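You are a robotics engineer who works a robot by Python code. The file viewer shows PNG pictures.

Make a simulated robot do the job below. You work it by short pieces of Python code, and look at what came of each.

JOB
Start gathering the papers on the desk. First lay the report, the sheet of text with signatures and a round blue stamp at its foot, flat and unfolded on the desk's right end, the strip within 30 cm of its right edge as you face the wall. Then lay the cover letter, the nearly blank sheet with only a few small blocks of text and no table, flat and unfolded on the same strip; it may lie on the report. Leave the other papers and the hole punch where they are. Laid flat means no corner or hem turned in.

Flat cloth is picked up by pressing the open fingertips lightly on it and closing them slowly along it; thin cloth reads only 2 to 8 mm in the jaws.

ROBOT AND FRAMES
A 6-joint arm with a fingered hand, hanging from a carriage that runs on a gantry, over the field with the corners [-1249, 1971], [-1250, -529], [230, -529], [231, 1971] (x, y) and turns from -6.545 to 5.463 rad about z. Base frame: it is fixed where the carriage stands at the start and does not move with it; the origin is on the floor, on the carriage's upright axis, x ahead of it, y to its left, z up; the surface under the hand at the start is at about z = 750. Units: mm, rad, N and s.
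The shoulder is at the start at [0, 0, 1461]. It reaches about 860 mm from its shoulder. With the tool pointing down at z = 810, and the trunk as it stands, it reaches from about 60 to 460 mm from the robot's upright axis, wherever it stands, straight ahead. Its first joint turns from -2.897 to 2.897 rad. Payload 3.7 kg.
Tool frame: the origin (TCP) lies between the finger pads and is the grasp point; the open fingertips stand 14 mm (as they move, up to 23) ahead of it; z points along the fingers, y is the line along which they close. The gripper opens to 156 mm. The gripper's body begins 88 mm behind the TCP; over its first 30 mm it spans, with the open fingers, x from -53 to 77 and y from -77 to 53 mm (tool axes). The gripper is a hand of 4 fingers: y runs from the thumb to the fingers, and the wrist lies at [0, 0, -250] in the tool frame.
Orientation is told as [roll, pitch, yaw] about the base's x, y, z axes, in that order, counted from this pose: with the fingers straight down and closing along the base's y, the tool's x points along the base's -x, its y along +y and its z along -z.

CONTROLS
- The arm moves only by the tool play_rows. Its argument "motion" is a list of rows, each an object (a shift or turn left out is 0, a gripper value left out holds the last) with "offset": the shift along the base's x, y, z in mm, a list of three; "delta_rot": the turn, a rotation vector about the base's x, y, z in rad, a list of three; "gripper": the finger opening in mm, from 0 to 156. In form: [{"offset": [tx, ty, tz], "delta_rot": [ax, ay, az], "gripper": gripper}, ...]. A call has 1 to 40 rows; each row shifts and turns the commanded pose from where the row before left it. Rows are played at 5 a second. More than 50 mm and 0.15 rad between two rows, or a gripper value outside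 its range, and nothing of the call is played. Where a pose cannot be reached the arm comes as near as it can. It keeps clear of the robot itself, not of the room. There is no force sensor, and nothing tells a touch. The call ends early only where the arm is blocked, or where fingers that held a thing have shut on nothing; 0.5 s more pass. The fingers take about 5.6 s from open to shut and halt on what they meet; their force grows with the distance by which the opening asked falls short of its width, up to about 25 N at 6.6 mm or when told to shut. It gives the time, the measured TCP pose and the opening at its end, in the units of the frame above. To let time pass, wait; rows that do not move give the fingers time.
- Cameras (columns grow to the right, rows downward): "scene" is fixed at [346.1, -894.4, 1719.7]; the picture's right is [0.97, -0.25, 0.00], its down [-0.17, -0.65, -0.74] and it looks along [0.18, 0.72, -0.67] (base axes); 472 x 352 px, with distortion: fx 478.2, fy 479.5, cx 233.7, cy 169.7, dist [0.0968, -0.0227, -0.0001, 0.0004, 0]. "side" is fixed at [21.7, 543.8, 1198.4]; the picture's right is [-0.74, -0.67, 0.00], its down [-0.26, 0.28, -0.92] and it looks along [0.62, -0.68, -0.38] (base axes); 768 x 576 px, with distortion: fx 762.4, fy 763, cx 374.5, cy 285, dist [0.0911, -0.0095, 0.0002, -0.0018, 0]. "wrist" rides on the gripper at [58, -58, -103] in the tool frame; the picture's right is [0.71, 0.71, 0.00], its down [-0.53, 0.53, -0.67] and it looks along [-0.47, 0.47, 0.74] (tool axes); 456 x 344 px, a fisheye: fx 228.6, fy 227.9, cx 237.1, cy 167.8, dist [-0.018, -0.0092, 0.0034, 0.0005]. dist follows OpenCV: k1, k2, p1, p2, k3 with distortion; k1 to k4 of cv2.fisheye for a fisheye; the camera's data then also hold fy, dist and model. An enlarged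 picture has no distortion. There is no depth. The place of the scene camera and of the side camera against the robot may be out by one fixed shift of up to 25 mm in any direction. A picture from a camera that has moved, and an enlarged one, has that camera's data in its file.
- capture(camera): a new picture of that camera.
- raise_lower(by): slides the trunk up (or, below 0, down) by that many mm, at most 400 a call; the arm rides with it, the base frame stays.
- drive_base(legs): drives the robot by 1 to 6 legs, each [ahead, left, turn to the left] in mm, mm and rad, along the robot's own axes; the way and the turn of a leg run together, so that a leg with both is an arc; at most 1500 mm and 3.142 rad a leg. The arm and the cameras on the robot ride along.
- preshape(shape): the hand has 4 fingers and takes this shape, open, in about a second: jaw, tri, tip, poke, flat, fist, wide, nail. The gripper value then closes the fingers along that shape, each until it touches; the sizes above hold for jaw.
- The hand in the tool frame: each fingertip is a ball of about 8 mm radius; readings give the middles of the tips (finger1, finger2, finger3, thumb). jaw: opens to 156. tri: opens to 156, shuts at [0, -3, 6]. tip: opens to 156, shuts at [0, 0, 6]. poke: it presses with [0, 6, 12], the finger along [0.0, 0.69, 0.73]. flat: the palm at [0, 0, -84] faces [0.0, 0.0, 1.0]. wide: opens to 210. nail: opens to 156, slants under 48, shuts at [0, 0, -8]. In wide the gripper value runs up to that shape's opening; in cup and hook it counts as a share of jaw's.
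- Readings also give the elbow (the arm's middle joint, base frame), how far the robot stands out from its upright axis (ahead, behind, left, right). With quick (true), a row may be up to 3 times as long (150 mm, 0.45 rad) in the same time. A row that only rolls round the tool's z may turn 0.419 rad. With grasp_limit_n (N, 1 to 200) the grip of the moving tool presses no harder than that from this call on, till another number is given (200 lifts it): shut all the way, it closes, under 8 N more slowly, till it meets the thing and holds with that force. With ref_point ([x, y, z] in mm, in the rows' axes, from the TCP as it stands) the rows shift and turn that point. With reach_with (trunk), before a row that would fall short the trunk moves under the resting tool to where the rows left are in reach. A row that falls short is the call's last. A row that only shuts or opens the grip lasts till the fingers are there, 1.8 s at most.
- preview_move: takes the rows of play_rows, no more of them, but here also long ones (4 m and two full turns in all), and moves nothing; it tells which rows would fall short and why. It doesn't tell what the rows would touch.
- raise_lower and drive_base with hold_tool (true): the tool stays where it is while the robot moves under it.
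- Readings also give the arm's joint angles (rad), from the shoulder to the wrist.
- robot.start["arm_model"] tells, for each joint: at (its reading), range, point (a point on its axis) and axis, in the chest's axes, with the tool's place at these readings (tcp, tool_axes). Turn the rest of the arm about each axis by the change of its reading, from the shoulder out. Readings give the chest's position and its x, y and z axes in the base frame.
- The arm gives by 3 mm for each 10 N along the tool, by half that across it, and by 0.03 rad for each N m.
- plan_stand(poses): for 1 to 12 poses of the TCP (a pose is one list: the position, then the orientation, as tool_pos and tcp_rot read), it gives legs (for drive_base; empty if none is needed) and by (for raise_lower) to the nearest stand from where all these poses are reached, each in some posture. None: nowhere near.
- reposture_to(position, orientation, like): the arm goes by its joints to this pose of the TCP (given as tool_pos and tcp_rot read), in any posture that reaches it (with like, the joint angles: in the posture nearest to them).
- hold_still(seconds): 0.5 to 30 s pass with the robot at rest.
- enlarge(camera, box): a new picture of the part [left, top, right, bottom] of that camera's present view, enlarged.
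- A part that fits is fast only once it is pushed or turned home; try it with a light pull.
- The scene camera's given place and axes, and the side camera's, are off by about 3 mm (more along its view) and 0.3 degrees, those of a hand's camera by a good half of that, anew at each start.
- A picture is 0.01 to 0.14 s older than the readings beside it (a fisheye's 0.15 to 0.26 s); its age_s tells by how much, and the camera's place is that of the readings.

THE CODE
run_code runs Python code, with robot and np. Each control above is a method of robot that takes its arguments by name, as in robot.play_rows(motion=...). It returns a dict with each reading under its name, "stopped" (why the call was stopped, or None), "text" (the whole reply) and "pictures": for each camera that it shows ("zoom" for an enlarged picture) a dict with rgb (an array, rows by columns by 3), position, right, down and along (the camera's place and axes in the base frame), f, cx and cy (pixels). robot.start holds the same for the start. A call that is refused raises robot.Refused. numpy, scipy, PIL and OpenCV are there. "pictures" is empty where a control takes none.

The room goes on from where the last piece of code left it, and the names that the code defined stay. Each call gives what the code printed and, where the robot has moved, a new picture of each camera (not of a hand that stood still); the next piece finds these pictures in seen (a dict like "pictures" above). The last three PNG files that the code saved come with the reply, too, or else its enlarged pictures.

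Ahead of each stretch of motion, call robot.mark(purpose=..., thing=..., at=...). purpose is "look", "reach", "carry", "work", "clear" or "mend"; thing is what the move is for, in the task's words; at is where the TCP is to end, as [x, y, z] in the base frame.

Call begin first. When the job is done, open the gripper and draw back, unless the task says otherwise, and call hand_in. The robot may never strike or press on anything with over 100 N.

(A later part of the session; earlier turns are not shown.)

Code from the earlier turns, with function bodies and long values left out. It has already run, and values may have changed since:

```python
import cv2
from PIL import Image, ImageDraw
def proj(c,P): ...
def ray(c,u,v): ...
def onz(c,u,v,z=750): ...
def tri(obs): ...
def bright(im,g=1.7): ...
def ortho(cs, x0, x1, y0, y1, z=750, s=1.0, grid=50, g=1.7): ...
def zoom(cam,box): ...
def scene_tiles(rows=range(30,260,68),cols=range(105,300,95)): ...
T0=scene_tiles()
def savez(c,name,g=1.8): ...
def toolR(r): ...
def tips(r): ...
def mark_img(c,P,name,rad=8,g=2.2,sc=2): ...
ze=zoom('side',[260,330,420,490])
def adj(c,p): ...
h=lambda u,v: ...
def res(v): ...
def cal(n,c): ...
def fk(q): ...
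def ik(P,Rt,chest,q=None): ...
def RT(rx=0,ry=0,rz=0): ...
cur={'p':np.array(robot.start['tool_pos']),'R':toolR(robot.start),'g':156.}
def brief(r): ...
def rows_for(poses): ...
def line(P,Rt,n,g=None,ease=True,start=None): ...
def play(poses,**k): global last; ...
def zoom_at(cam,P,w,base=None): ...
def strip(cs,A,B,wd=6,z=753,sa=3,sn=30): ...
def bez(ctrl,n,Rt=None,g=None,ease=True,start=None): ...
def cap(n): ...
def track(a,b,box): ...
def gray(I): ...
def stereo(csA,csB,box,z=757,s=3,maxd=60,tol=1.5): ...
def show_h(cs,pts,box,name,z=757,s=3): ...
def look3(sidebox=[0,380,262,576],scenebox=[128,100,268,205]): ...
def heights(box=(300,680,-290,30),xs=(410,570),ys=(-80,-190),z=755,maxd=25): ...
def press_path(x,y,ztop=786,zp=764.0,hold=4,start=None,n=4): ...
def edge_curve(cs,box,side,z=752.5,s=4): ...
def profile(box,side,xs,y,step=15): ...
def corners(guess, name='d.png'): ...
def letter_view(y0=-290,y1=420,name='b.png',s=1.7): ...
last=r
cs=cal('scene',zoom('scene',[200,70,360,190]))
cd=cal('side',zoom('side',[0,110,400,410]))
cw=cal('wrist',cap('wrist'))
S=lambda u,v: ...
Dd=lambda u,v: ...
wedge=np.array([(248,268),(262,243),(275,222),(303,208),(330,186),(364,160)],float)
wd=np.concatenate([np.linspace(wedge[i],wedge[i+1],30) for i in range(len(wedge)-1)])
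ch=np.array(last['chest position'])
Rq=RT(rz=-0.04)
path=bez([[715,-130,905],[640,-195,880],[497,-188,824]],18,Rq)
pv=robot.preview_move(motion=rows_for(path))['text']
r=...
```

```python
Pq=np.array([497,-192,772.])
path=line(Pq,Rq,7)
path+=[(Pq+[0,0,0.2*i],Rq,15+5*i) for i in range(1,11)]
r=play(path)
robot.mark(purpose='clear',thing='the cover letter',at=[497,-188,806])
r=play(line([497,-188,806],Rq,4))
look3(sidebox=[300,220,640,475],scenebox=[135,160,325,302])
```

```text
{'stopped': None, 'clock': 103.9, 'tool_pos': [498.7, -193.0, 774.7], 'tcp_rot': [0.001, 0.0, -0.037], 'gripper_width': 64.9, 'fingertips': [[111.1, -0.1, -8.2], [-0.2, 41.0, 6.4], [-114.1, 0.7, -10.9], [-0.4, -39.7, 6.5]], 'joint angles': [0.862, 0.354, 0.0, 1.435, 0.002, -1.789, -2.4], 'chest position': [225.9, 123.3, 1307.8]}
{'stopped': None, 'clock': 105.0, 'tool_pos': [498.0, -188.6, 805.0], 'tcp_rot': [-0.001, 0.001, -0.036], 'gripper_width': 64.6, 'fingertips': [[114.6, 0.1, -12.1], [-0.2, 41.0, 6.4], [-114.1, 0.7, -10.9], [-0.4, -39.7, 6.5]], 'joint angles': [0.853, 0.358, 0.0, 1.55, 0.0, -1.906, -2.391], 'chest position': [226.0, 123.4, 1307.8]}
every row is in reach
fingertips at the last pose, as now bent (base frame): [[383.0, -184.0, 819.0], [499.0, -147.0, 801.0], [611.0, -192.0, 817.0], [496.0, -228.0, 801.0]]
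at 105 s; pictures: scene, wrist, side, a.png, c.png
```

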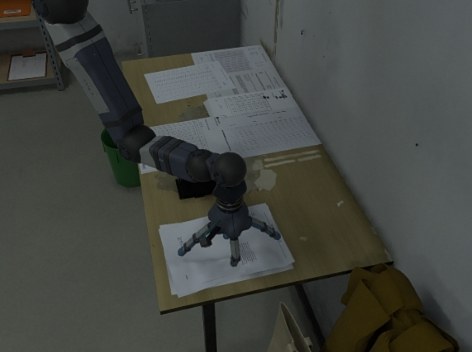

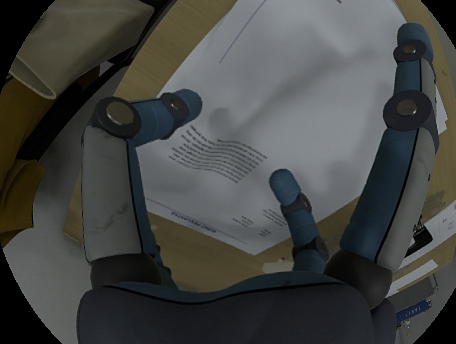

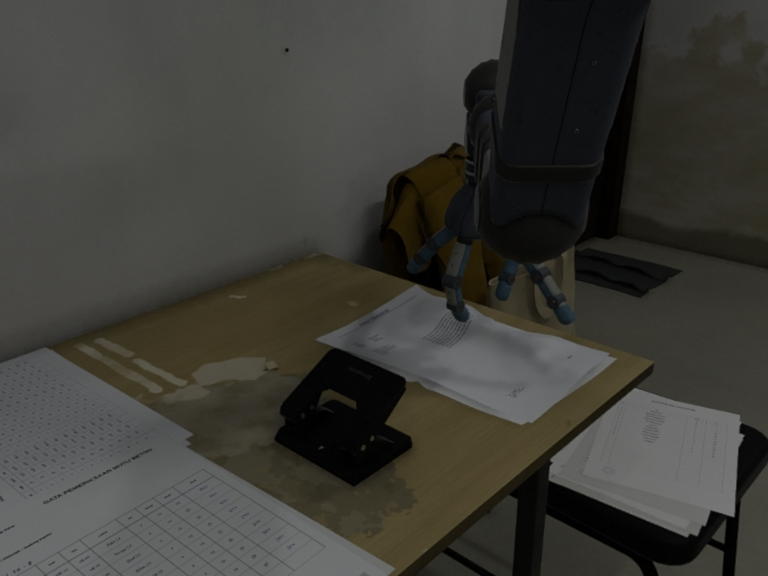

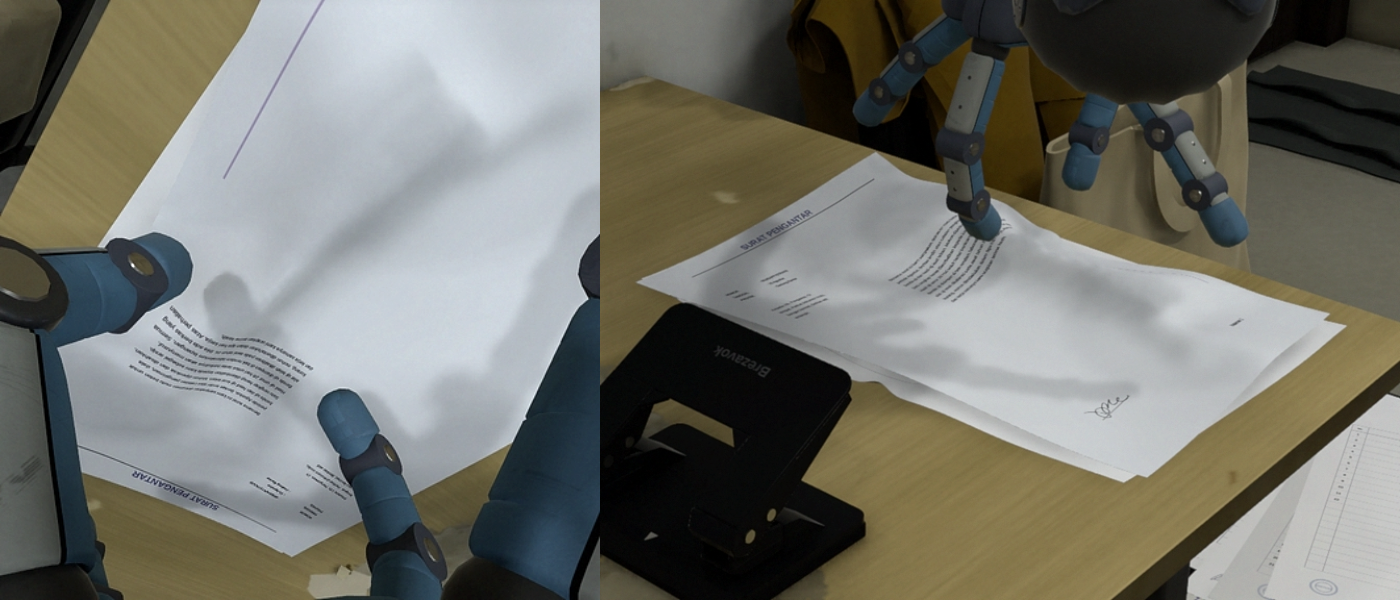

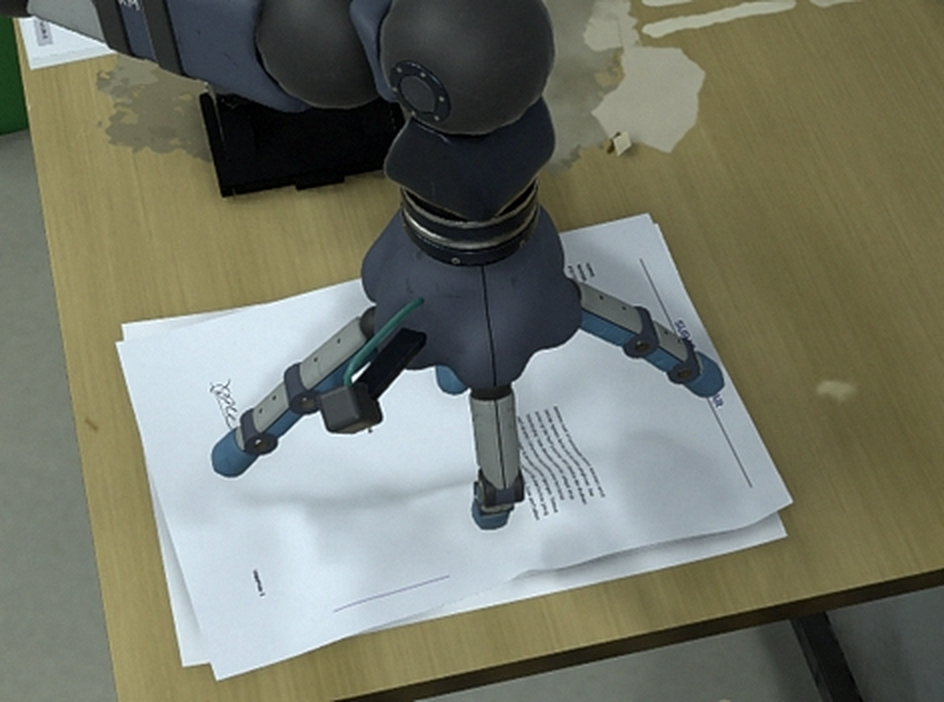

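```python
heights(z=765,maxd=30)
cs=cal('scene',zoom('scene',[135,160,325,302])); cd=cal('side',zoom('side',[300,220,640,475]))
for n,obs in (('BL',[S(116,344),Dd(1150,477)]),('BR',[S(217,680),Dd(1330,314)]),('TR',[S(792,502),Dd(876,152)]),('TL',[S(650,214),Dd(643,276)])):
    p,e=tri(obs); print(n,np.round(p-[0,0,752.5]),e)
savez(zoom_at('side',[495,-190,765],220),'c.png',2)
```

```text
BL [340. -48.  12.] [0.4, 0.4]
BR [ 359. -255.    3.] [0.1, 0.1]
TR [ 645. -236.   20.] [0.4, 0.4]
TL [635. -32.  16.] [0.4, 0.4]
at 105 s; pictures: a.png, b.png, c.png
```

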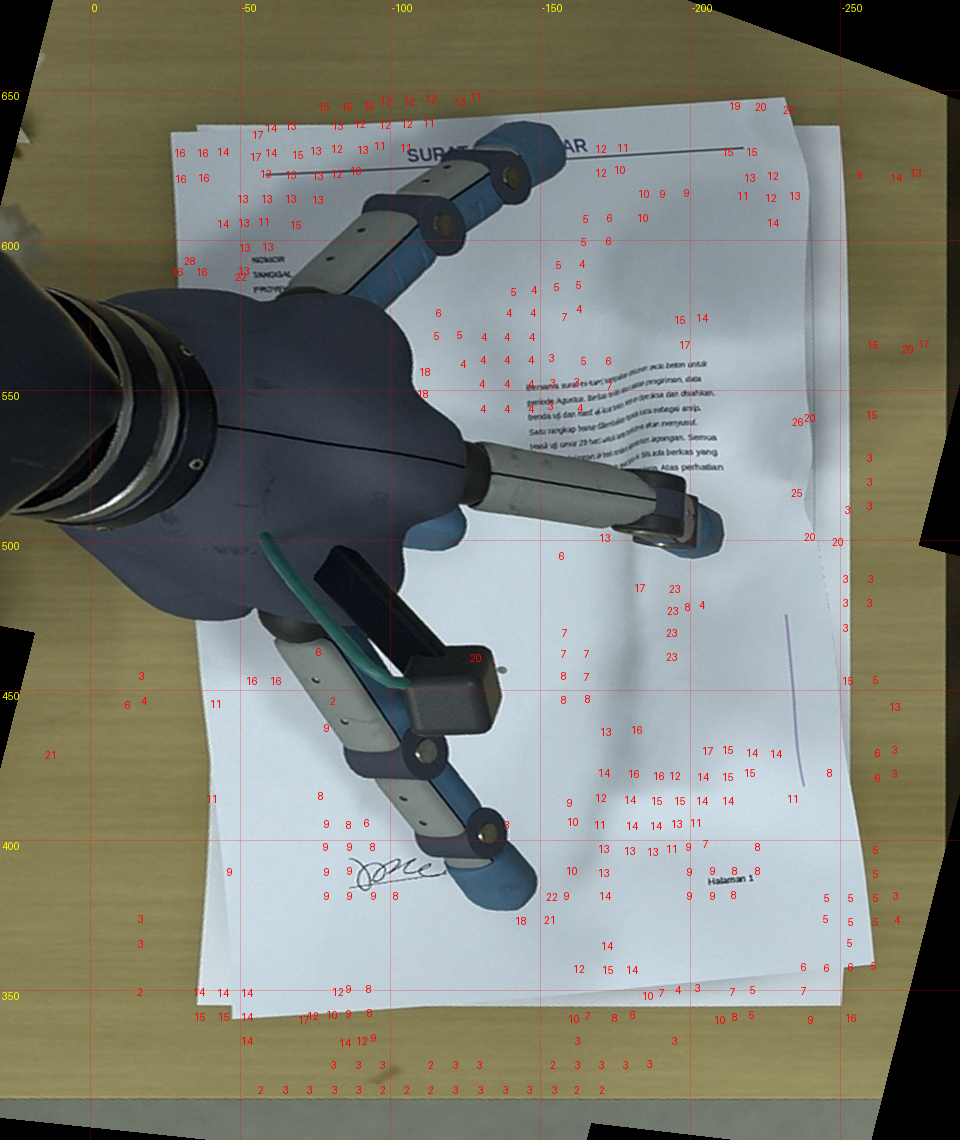

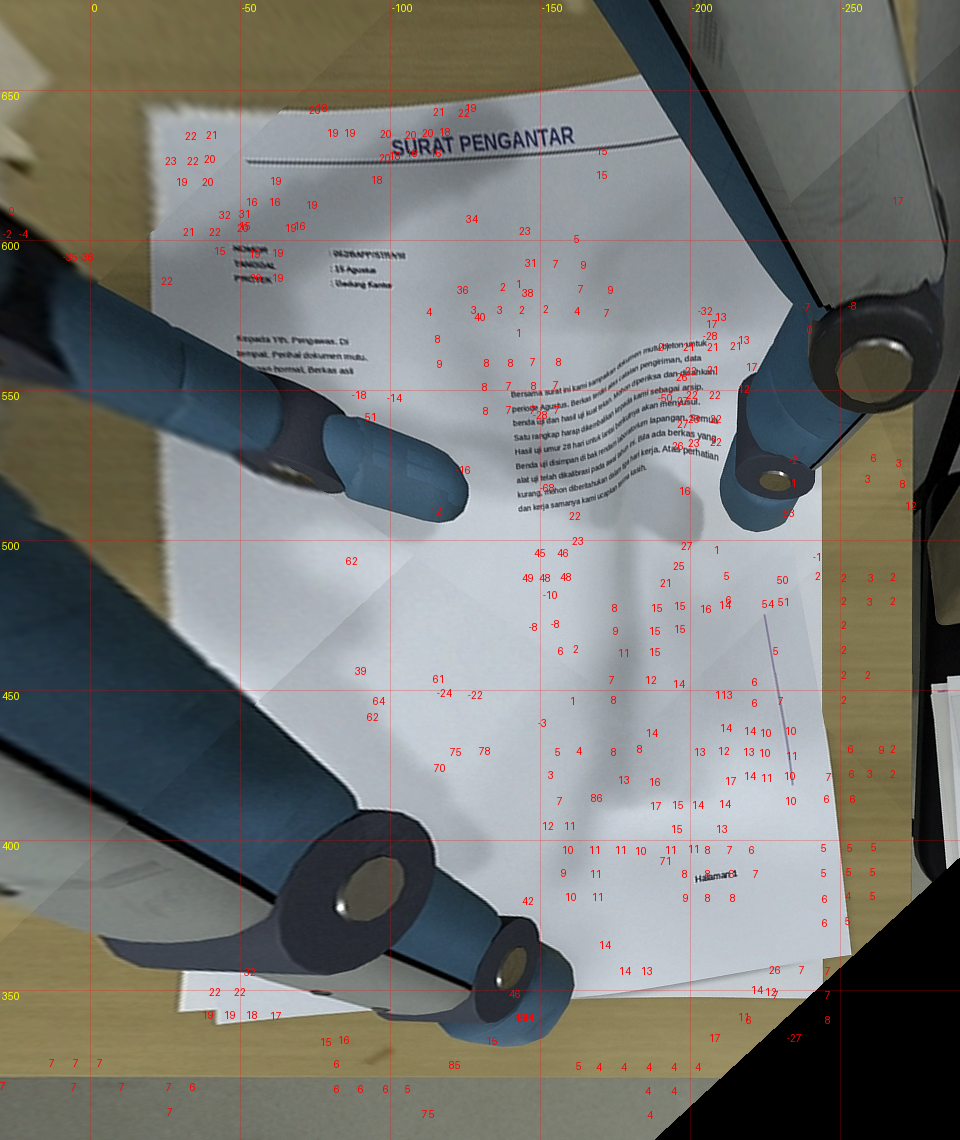

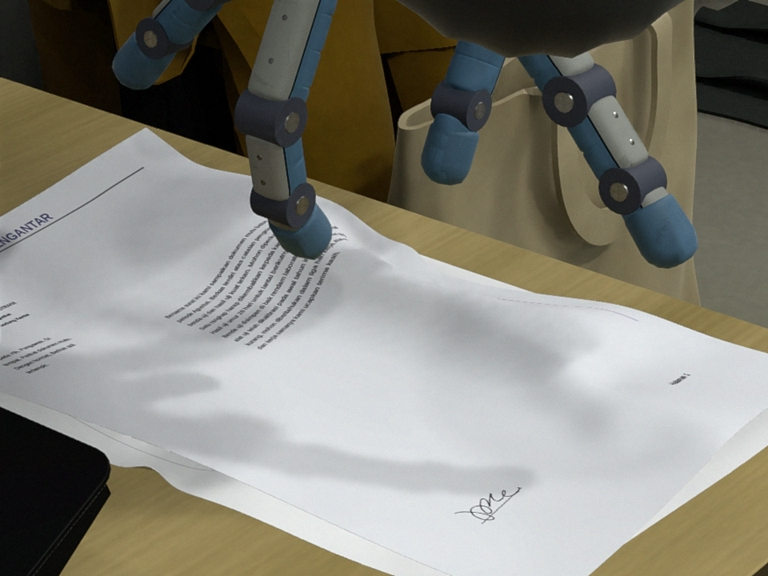

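```python
pre=zoom('side',[310,250,630,490])
robot.mark(purpose='work',thing='the cover letter (press its crease flat)',at=[505,-161,764.8])
path=bez([[505,-161,804],[505,-161,788]],3,Rq,ease=False)
path+=[(np.array([505,-161,z]),Rq,None) for z in (780,773,768.5,766,764.8,764.8,764.8,764.8,764.8)]
r=play(path,grasp_limit_n=2)
mid=zoom('side',[310,250,630,490])
robot.mark(purpose='clear',thing='the cover letter',at=[510,-161,815])
r=play(line([510,-161,815],Rq,6))
heights(z=760,maxd=25)
Image.fromarray(bright(np.vstack([np.hstack([pre['rgb'],mid['rgb']]),np.hstack([zoom('side',[310,250,630,490])['rgb'],cv2.resize(zoom('scene',[145,185,305,305])['rgb'],(768,576),interpolation=cv2.INTER_CUBIC)])]),1.9)).save('c.png')
```

```text
{'stopped': None, 'clock': 107.6, 'tool_pos': [505.0, -161.2, 766.6], 'tcp_rot': [0.001, 0.001, -0.034], 'gripper_width': 64.0, 'fingertips': [[114.6, 0.1, -12.1], [-0.2, 41.0, 6.4], [-114.1, 0.7, -10.9], [0.2, -41.0, 6.2]], 'joint angles': [0.798, 0.293, 0.0, 1.497, 0.002, -1.792, -2.335], 'chest position': [225.9, 123.3, 1307.8]}
{'stopped': None, 'clock': 109.0, 'tool_pos': [510.6, -160.1, 816.2], 'tcp_rot': [0.0, -0.001, -0.037], 'gripper_width': 66.0, 'fingertips': [[114.6, 0.1, -12.1], [-0.2, 41.0, 6.4], [-114.1, 0.7, -10.9], [-0.1, -41.2, 5.9]], 'joint angles': [0.785, 0.332, 0.0, 1.632, 0.0, -1.962, -2.323], 'chest position': [226.0, 123.4, 1307.8]}
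at 109 s; pictures: scene, wrist, side, a.png, b.png, c.png
```

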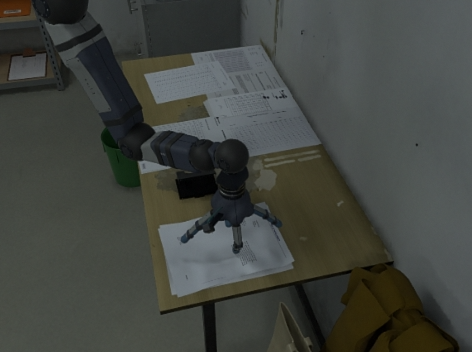

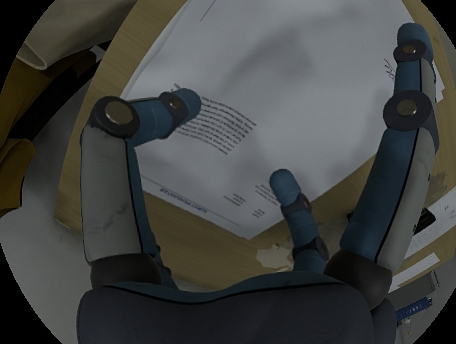

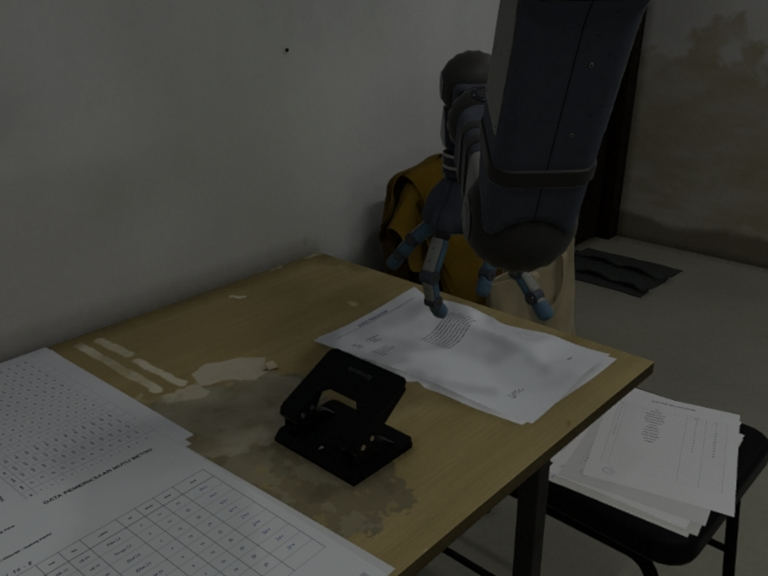

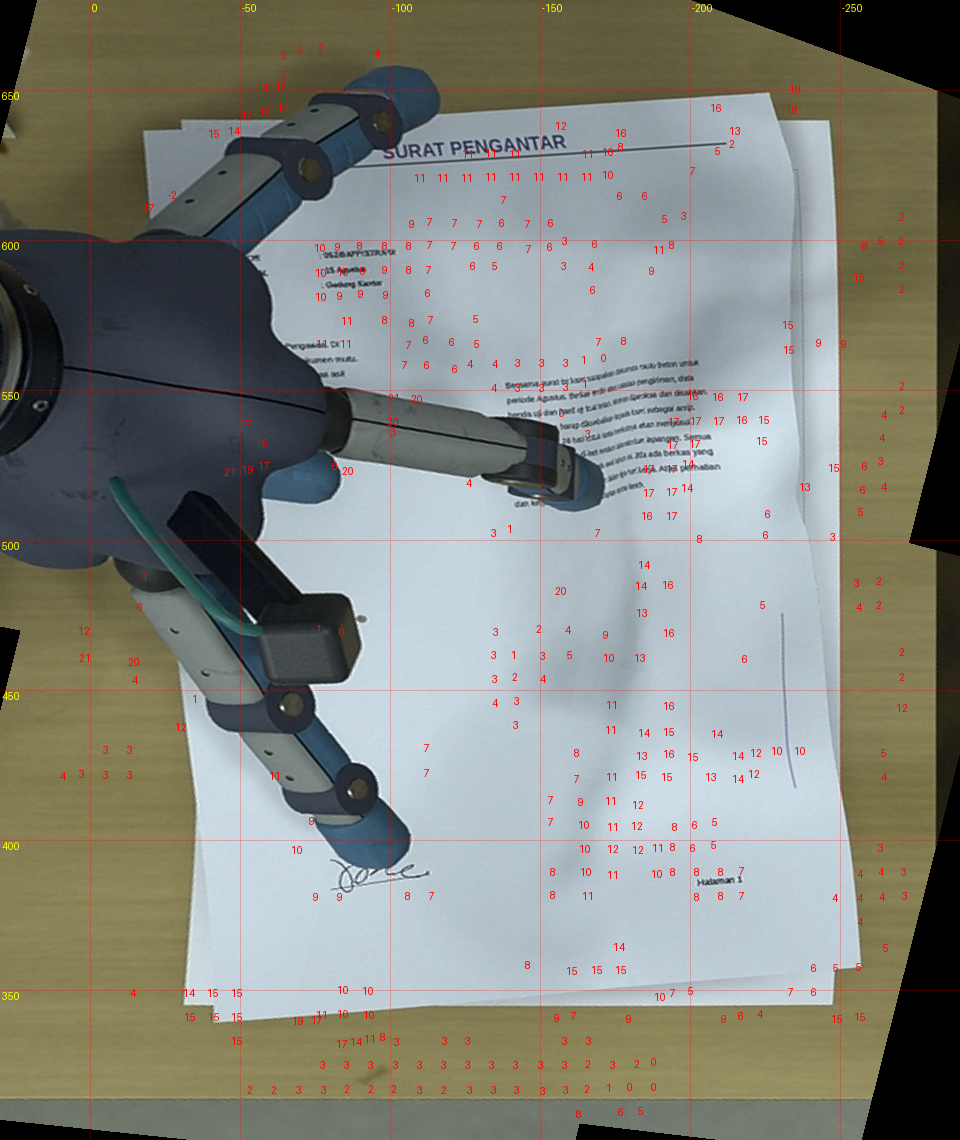

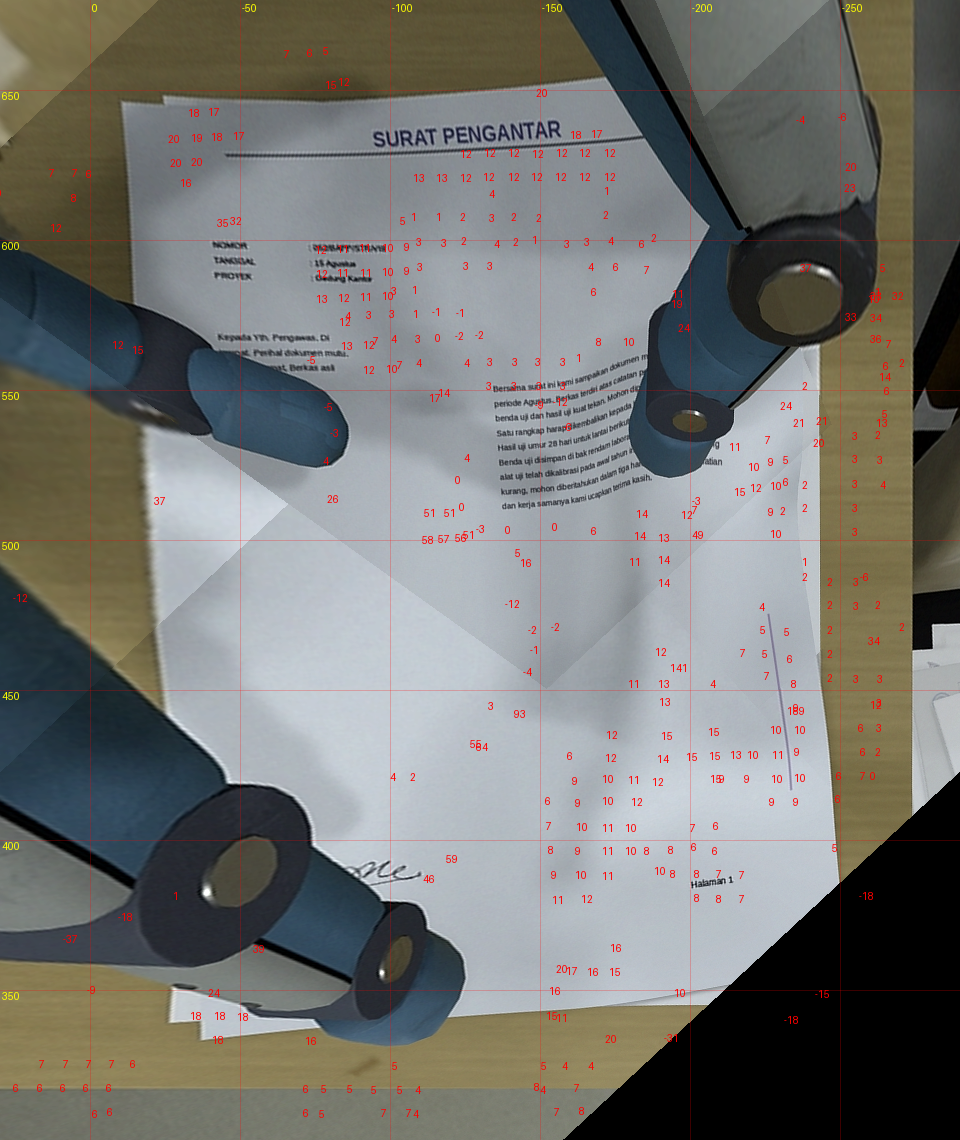

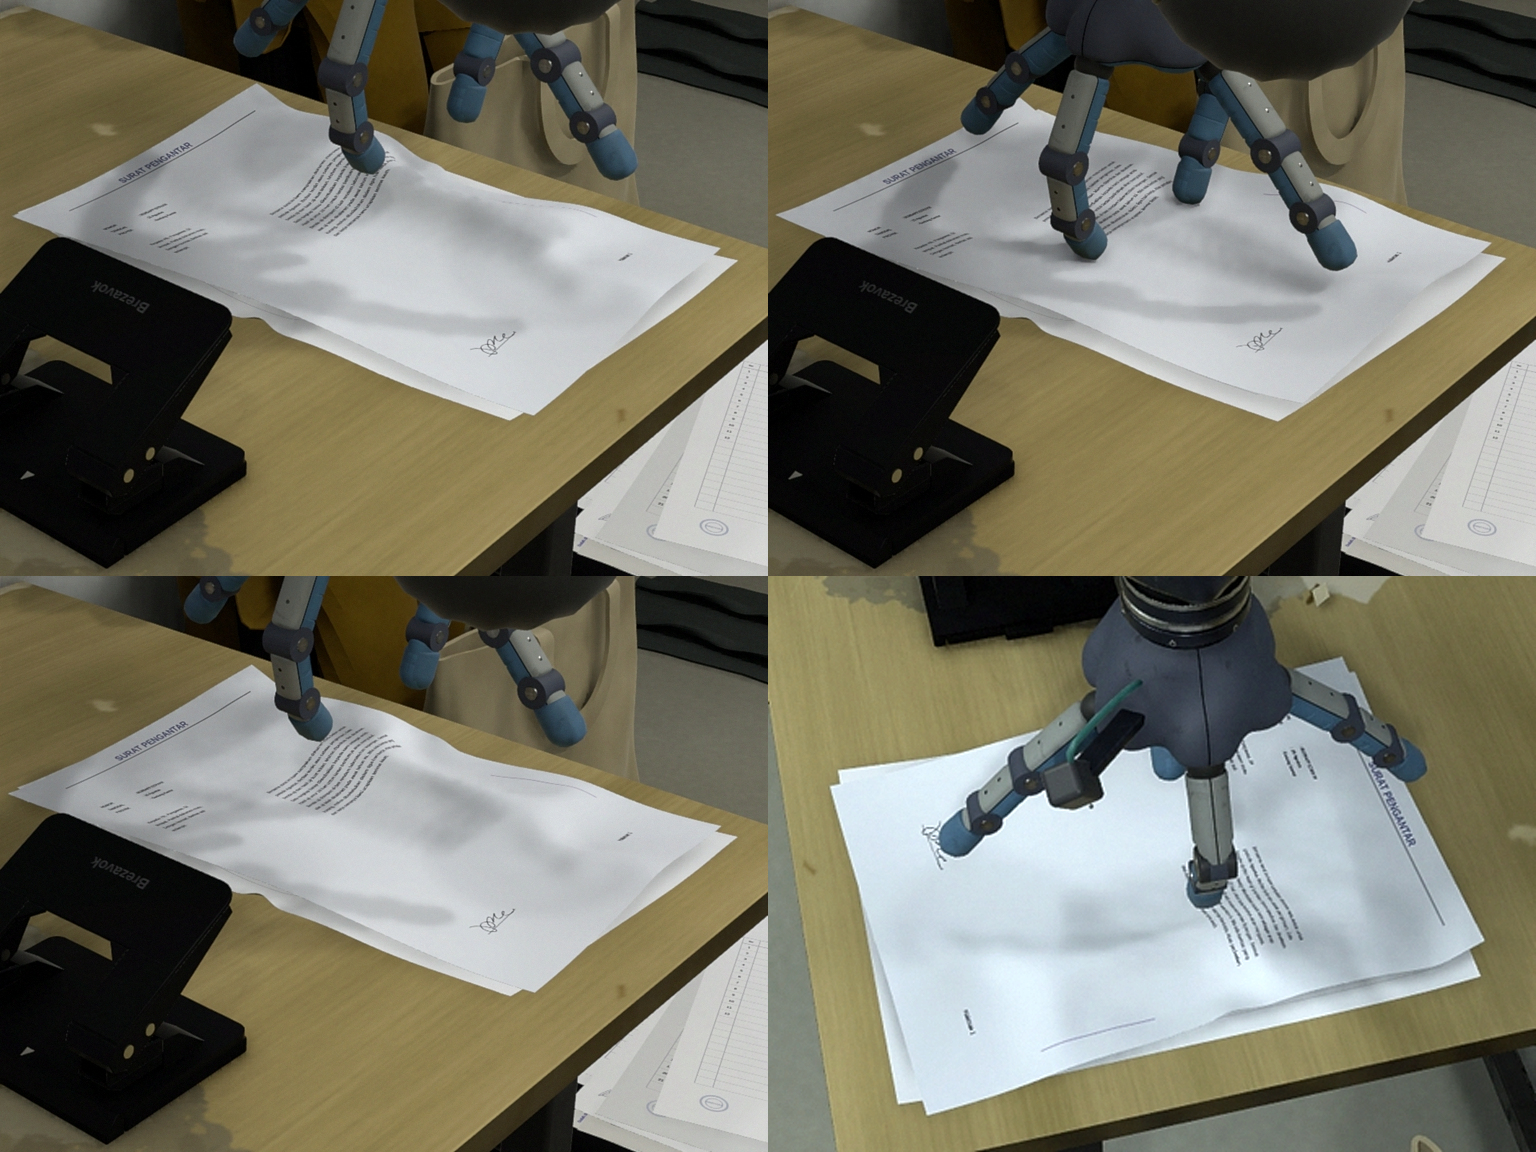

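```python
robot.mark(purpose='clear',thing='the cover letter',at=[510,-161,995])
r=robot.raise_lower(by=180); brief(r); last=r
T9=scene_tiles()
bx_=(290,910,-300,900)
I0=ortho([cal('scene',c) for c in T0],*bx_,z=752.5,s=1.1); I9=ortho([cal('scene',c) for c in T9],*bx_,z=752.5,s=1.1)
ImageDraw.Draw(I9).line([((900-23)*1.1,0),((900-23)*1.1,700)],fill=(0,255,0),width=2)
Image.fromarray(np.vstack([np.array(I0),np.array(I9)])).save('a.png')
cs=cal('scene',zoom('scene',[145,185,305,305])); cd=cal('side',zoom('side',[310,250,630,490]))
mark_img(cs,[],'b.png',sc=2,g=1.8); savez(cd,'c.png',1.9)
ze9=zoom('side',[260,330,420,490]); print('punch shift px',track(ze,ze9,[400,120,520,200]),track(ze,ze9,[440,370,520,450]))
```

```text
{'stopped': None, 'clock': 111.7, 'tool_pos': [510.6, -160.7, 995.1], 'tcp_rot': [0.001, -0.001, -0.034], 'gripper_width': 66.0, 'fingertips': [[114.6, 0.1, -12.1], [-0.2, 41.0, 6.4], [-114.1, 0.7, -10.9], [-0.1, -41.2, 5.9]], 'joint angles': [0.787, 0.333, 0.0, 1.628, 0.002, -1.962, -2.325], 'chest position': [226.9, 124.2, 1487.8]}
punch shift px (0, 0, 0.96) (0, 0, 0.99)
at 112 s; pictures: scene, wrist, side, a.png, b.png, c.png
```

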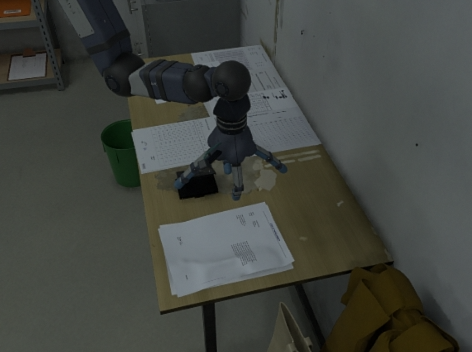

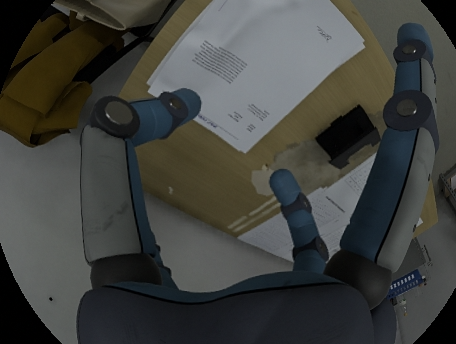

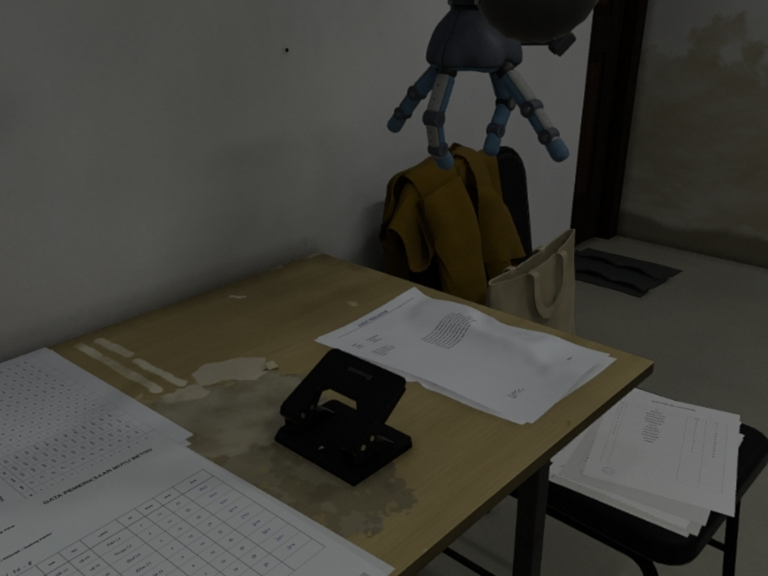

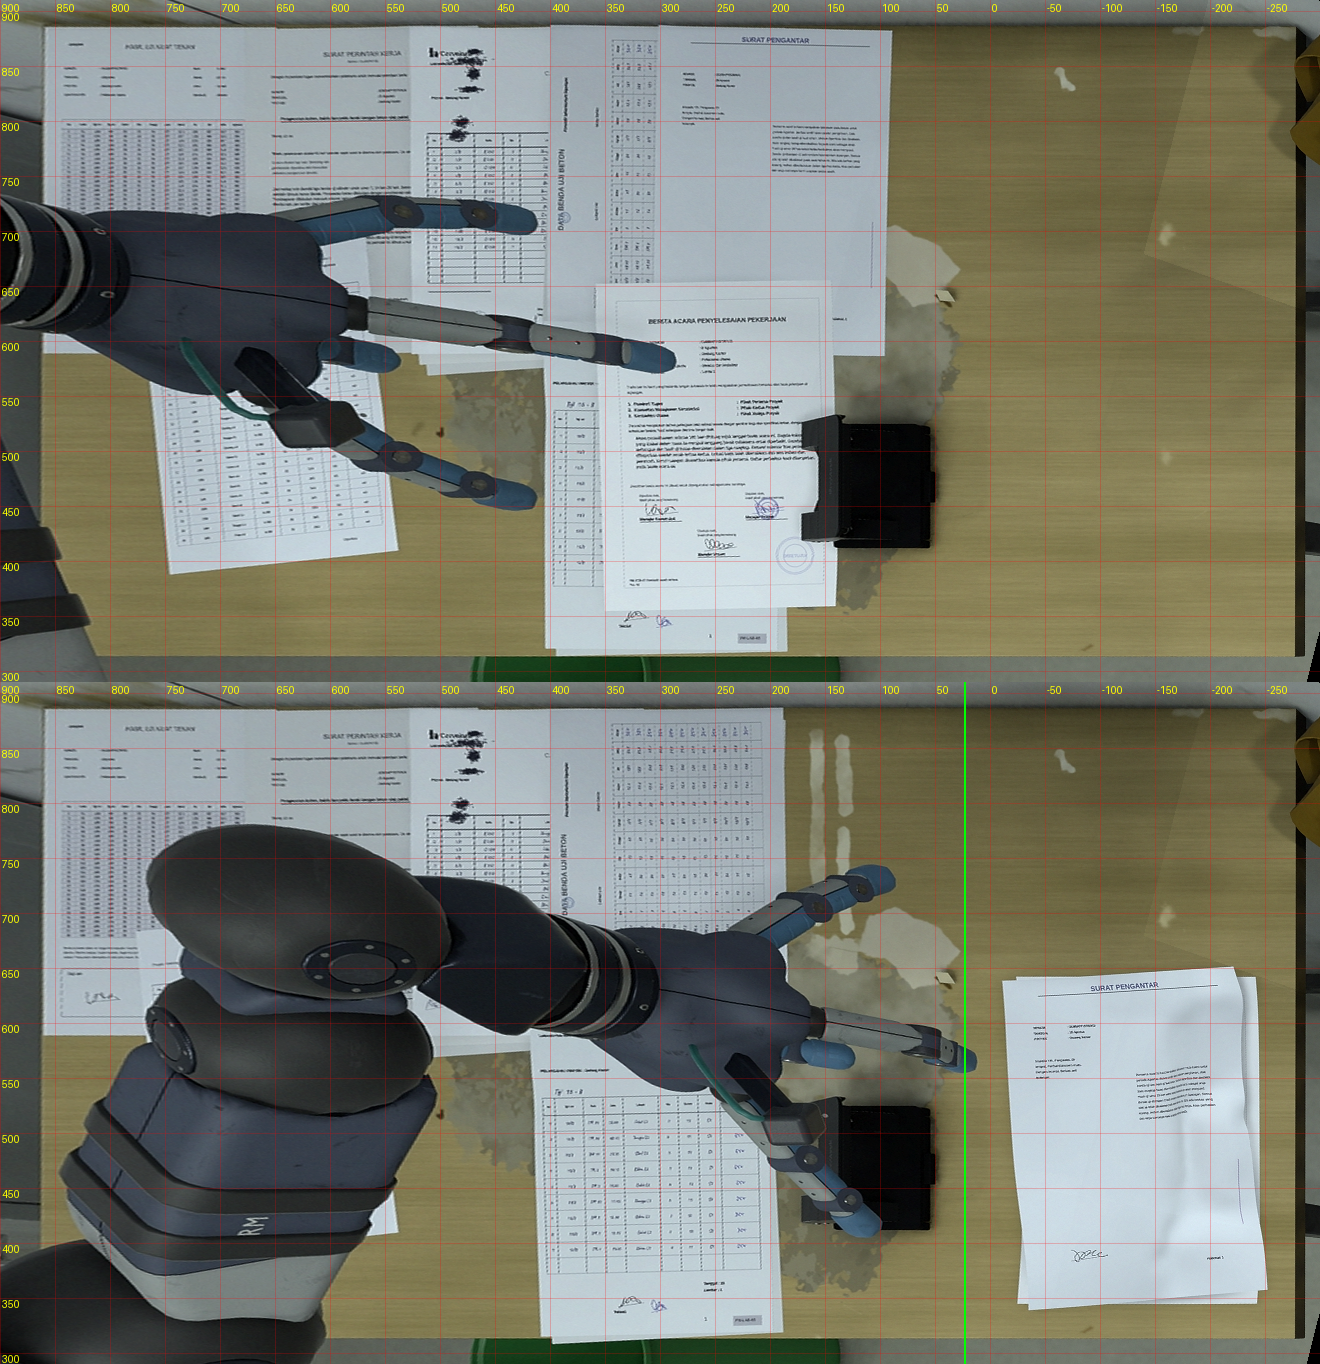

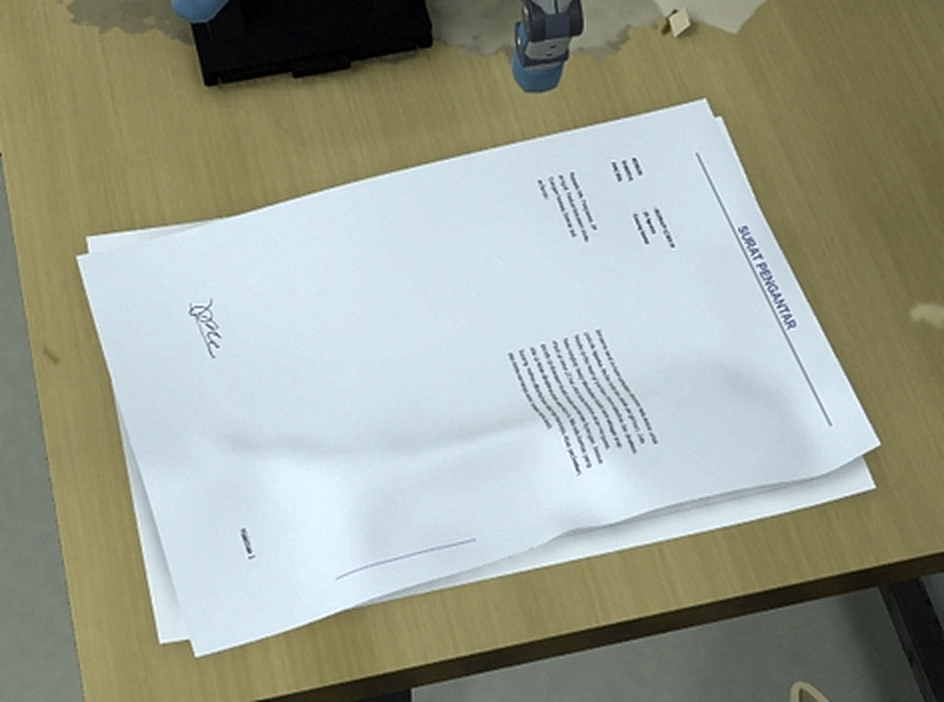

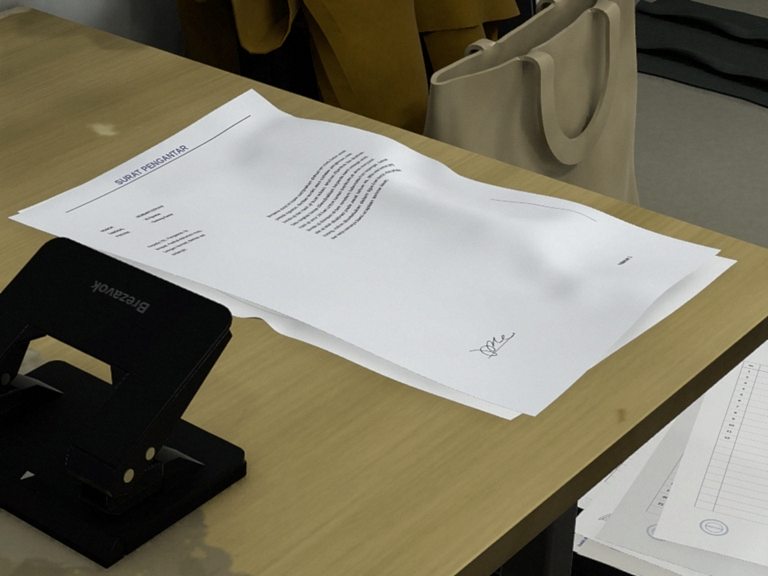

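```python
S=lambda u,v:(cs,)+h(u,v)
for n,a,b in (('letter BL',(76,256),(534,416)),('letter BR',(197,657),(720,250)),('letter TR',(881,445),(252,89)),('letter TL',(706,98),(8,218)),
              ('report BL',(86,237),(511,420)),('report BR',(160,644),(737,260)),('report TL',(721,117),(18,212))):
    p,e=tri([S(*a),(cd,*b)]); print(n,'x %.0f  from right edge %.0f  height %.0f'%(p[0],p[1]+277,p[2]-752.5),e)
```

```text
letter BL x 340  from right edge 231  height 12 [0.2, 0.2]
letter BR x 359  from right edge 23  height 2 [0.2, 0.2]
letter TR x 646  from right edge 44  height 17 [0.3, 0.3]
letter TL x 635  from right edge 253  height 14 [0.0, 0.0]
report BL x 345  from right edge 241  height 13 [0.1, 0.1]
report BR x 346  from right edge 32  height 4 [0.3, 0.3]
report TL x 639  from right edge 242  height 12 [0.2, 0.2]
at 112 s; pictures: none, as the robot has not moved
```

Request:
hand_in()

```text
Handed in.
```

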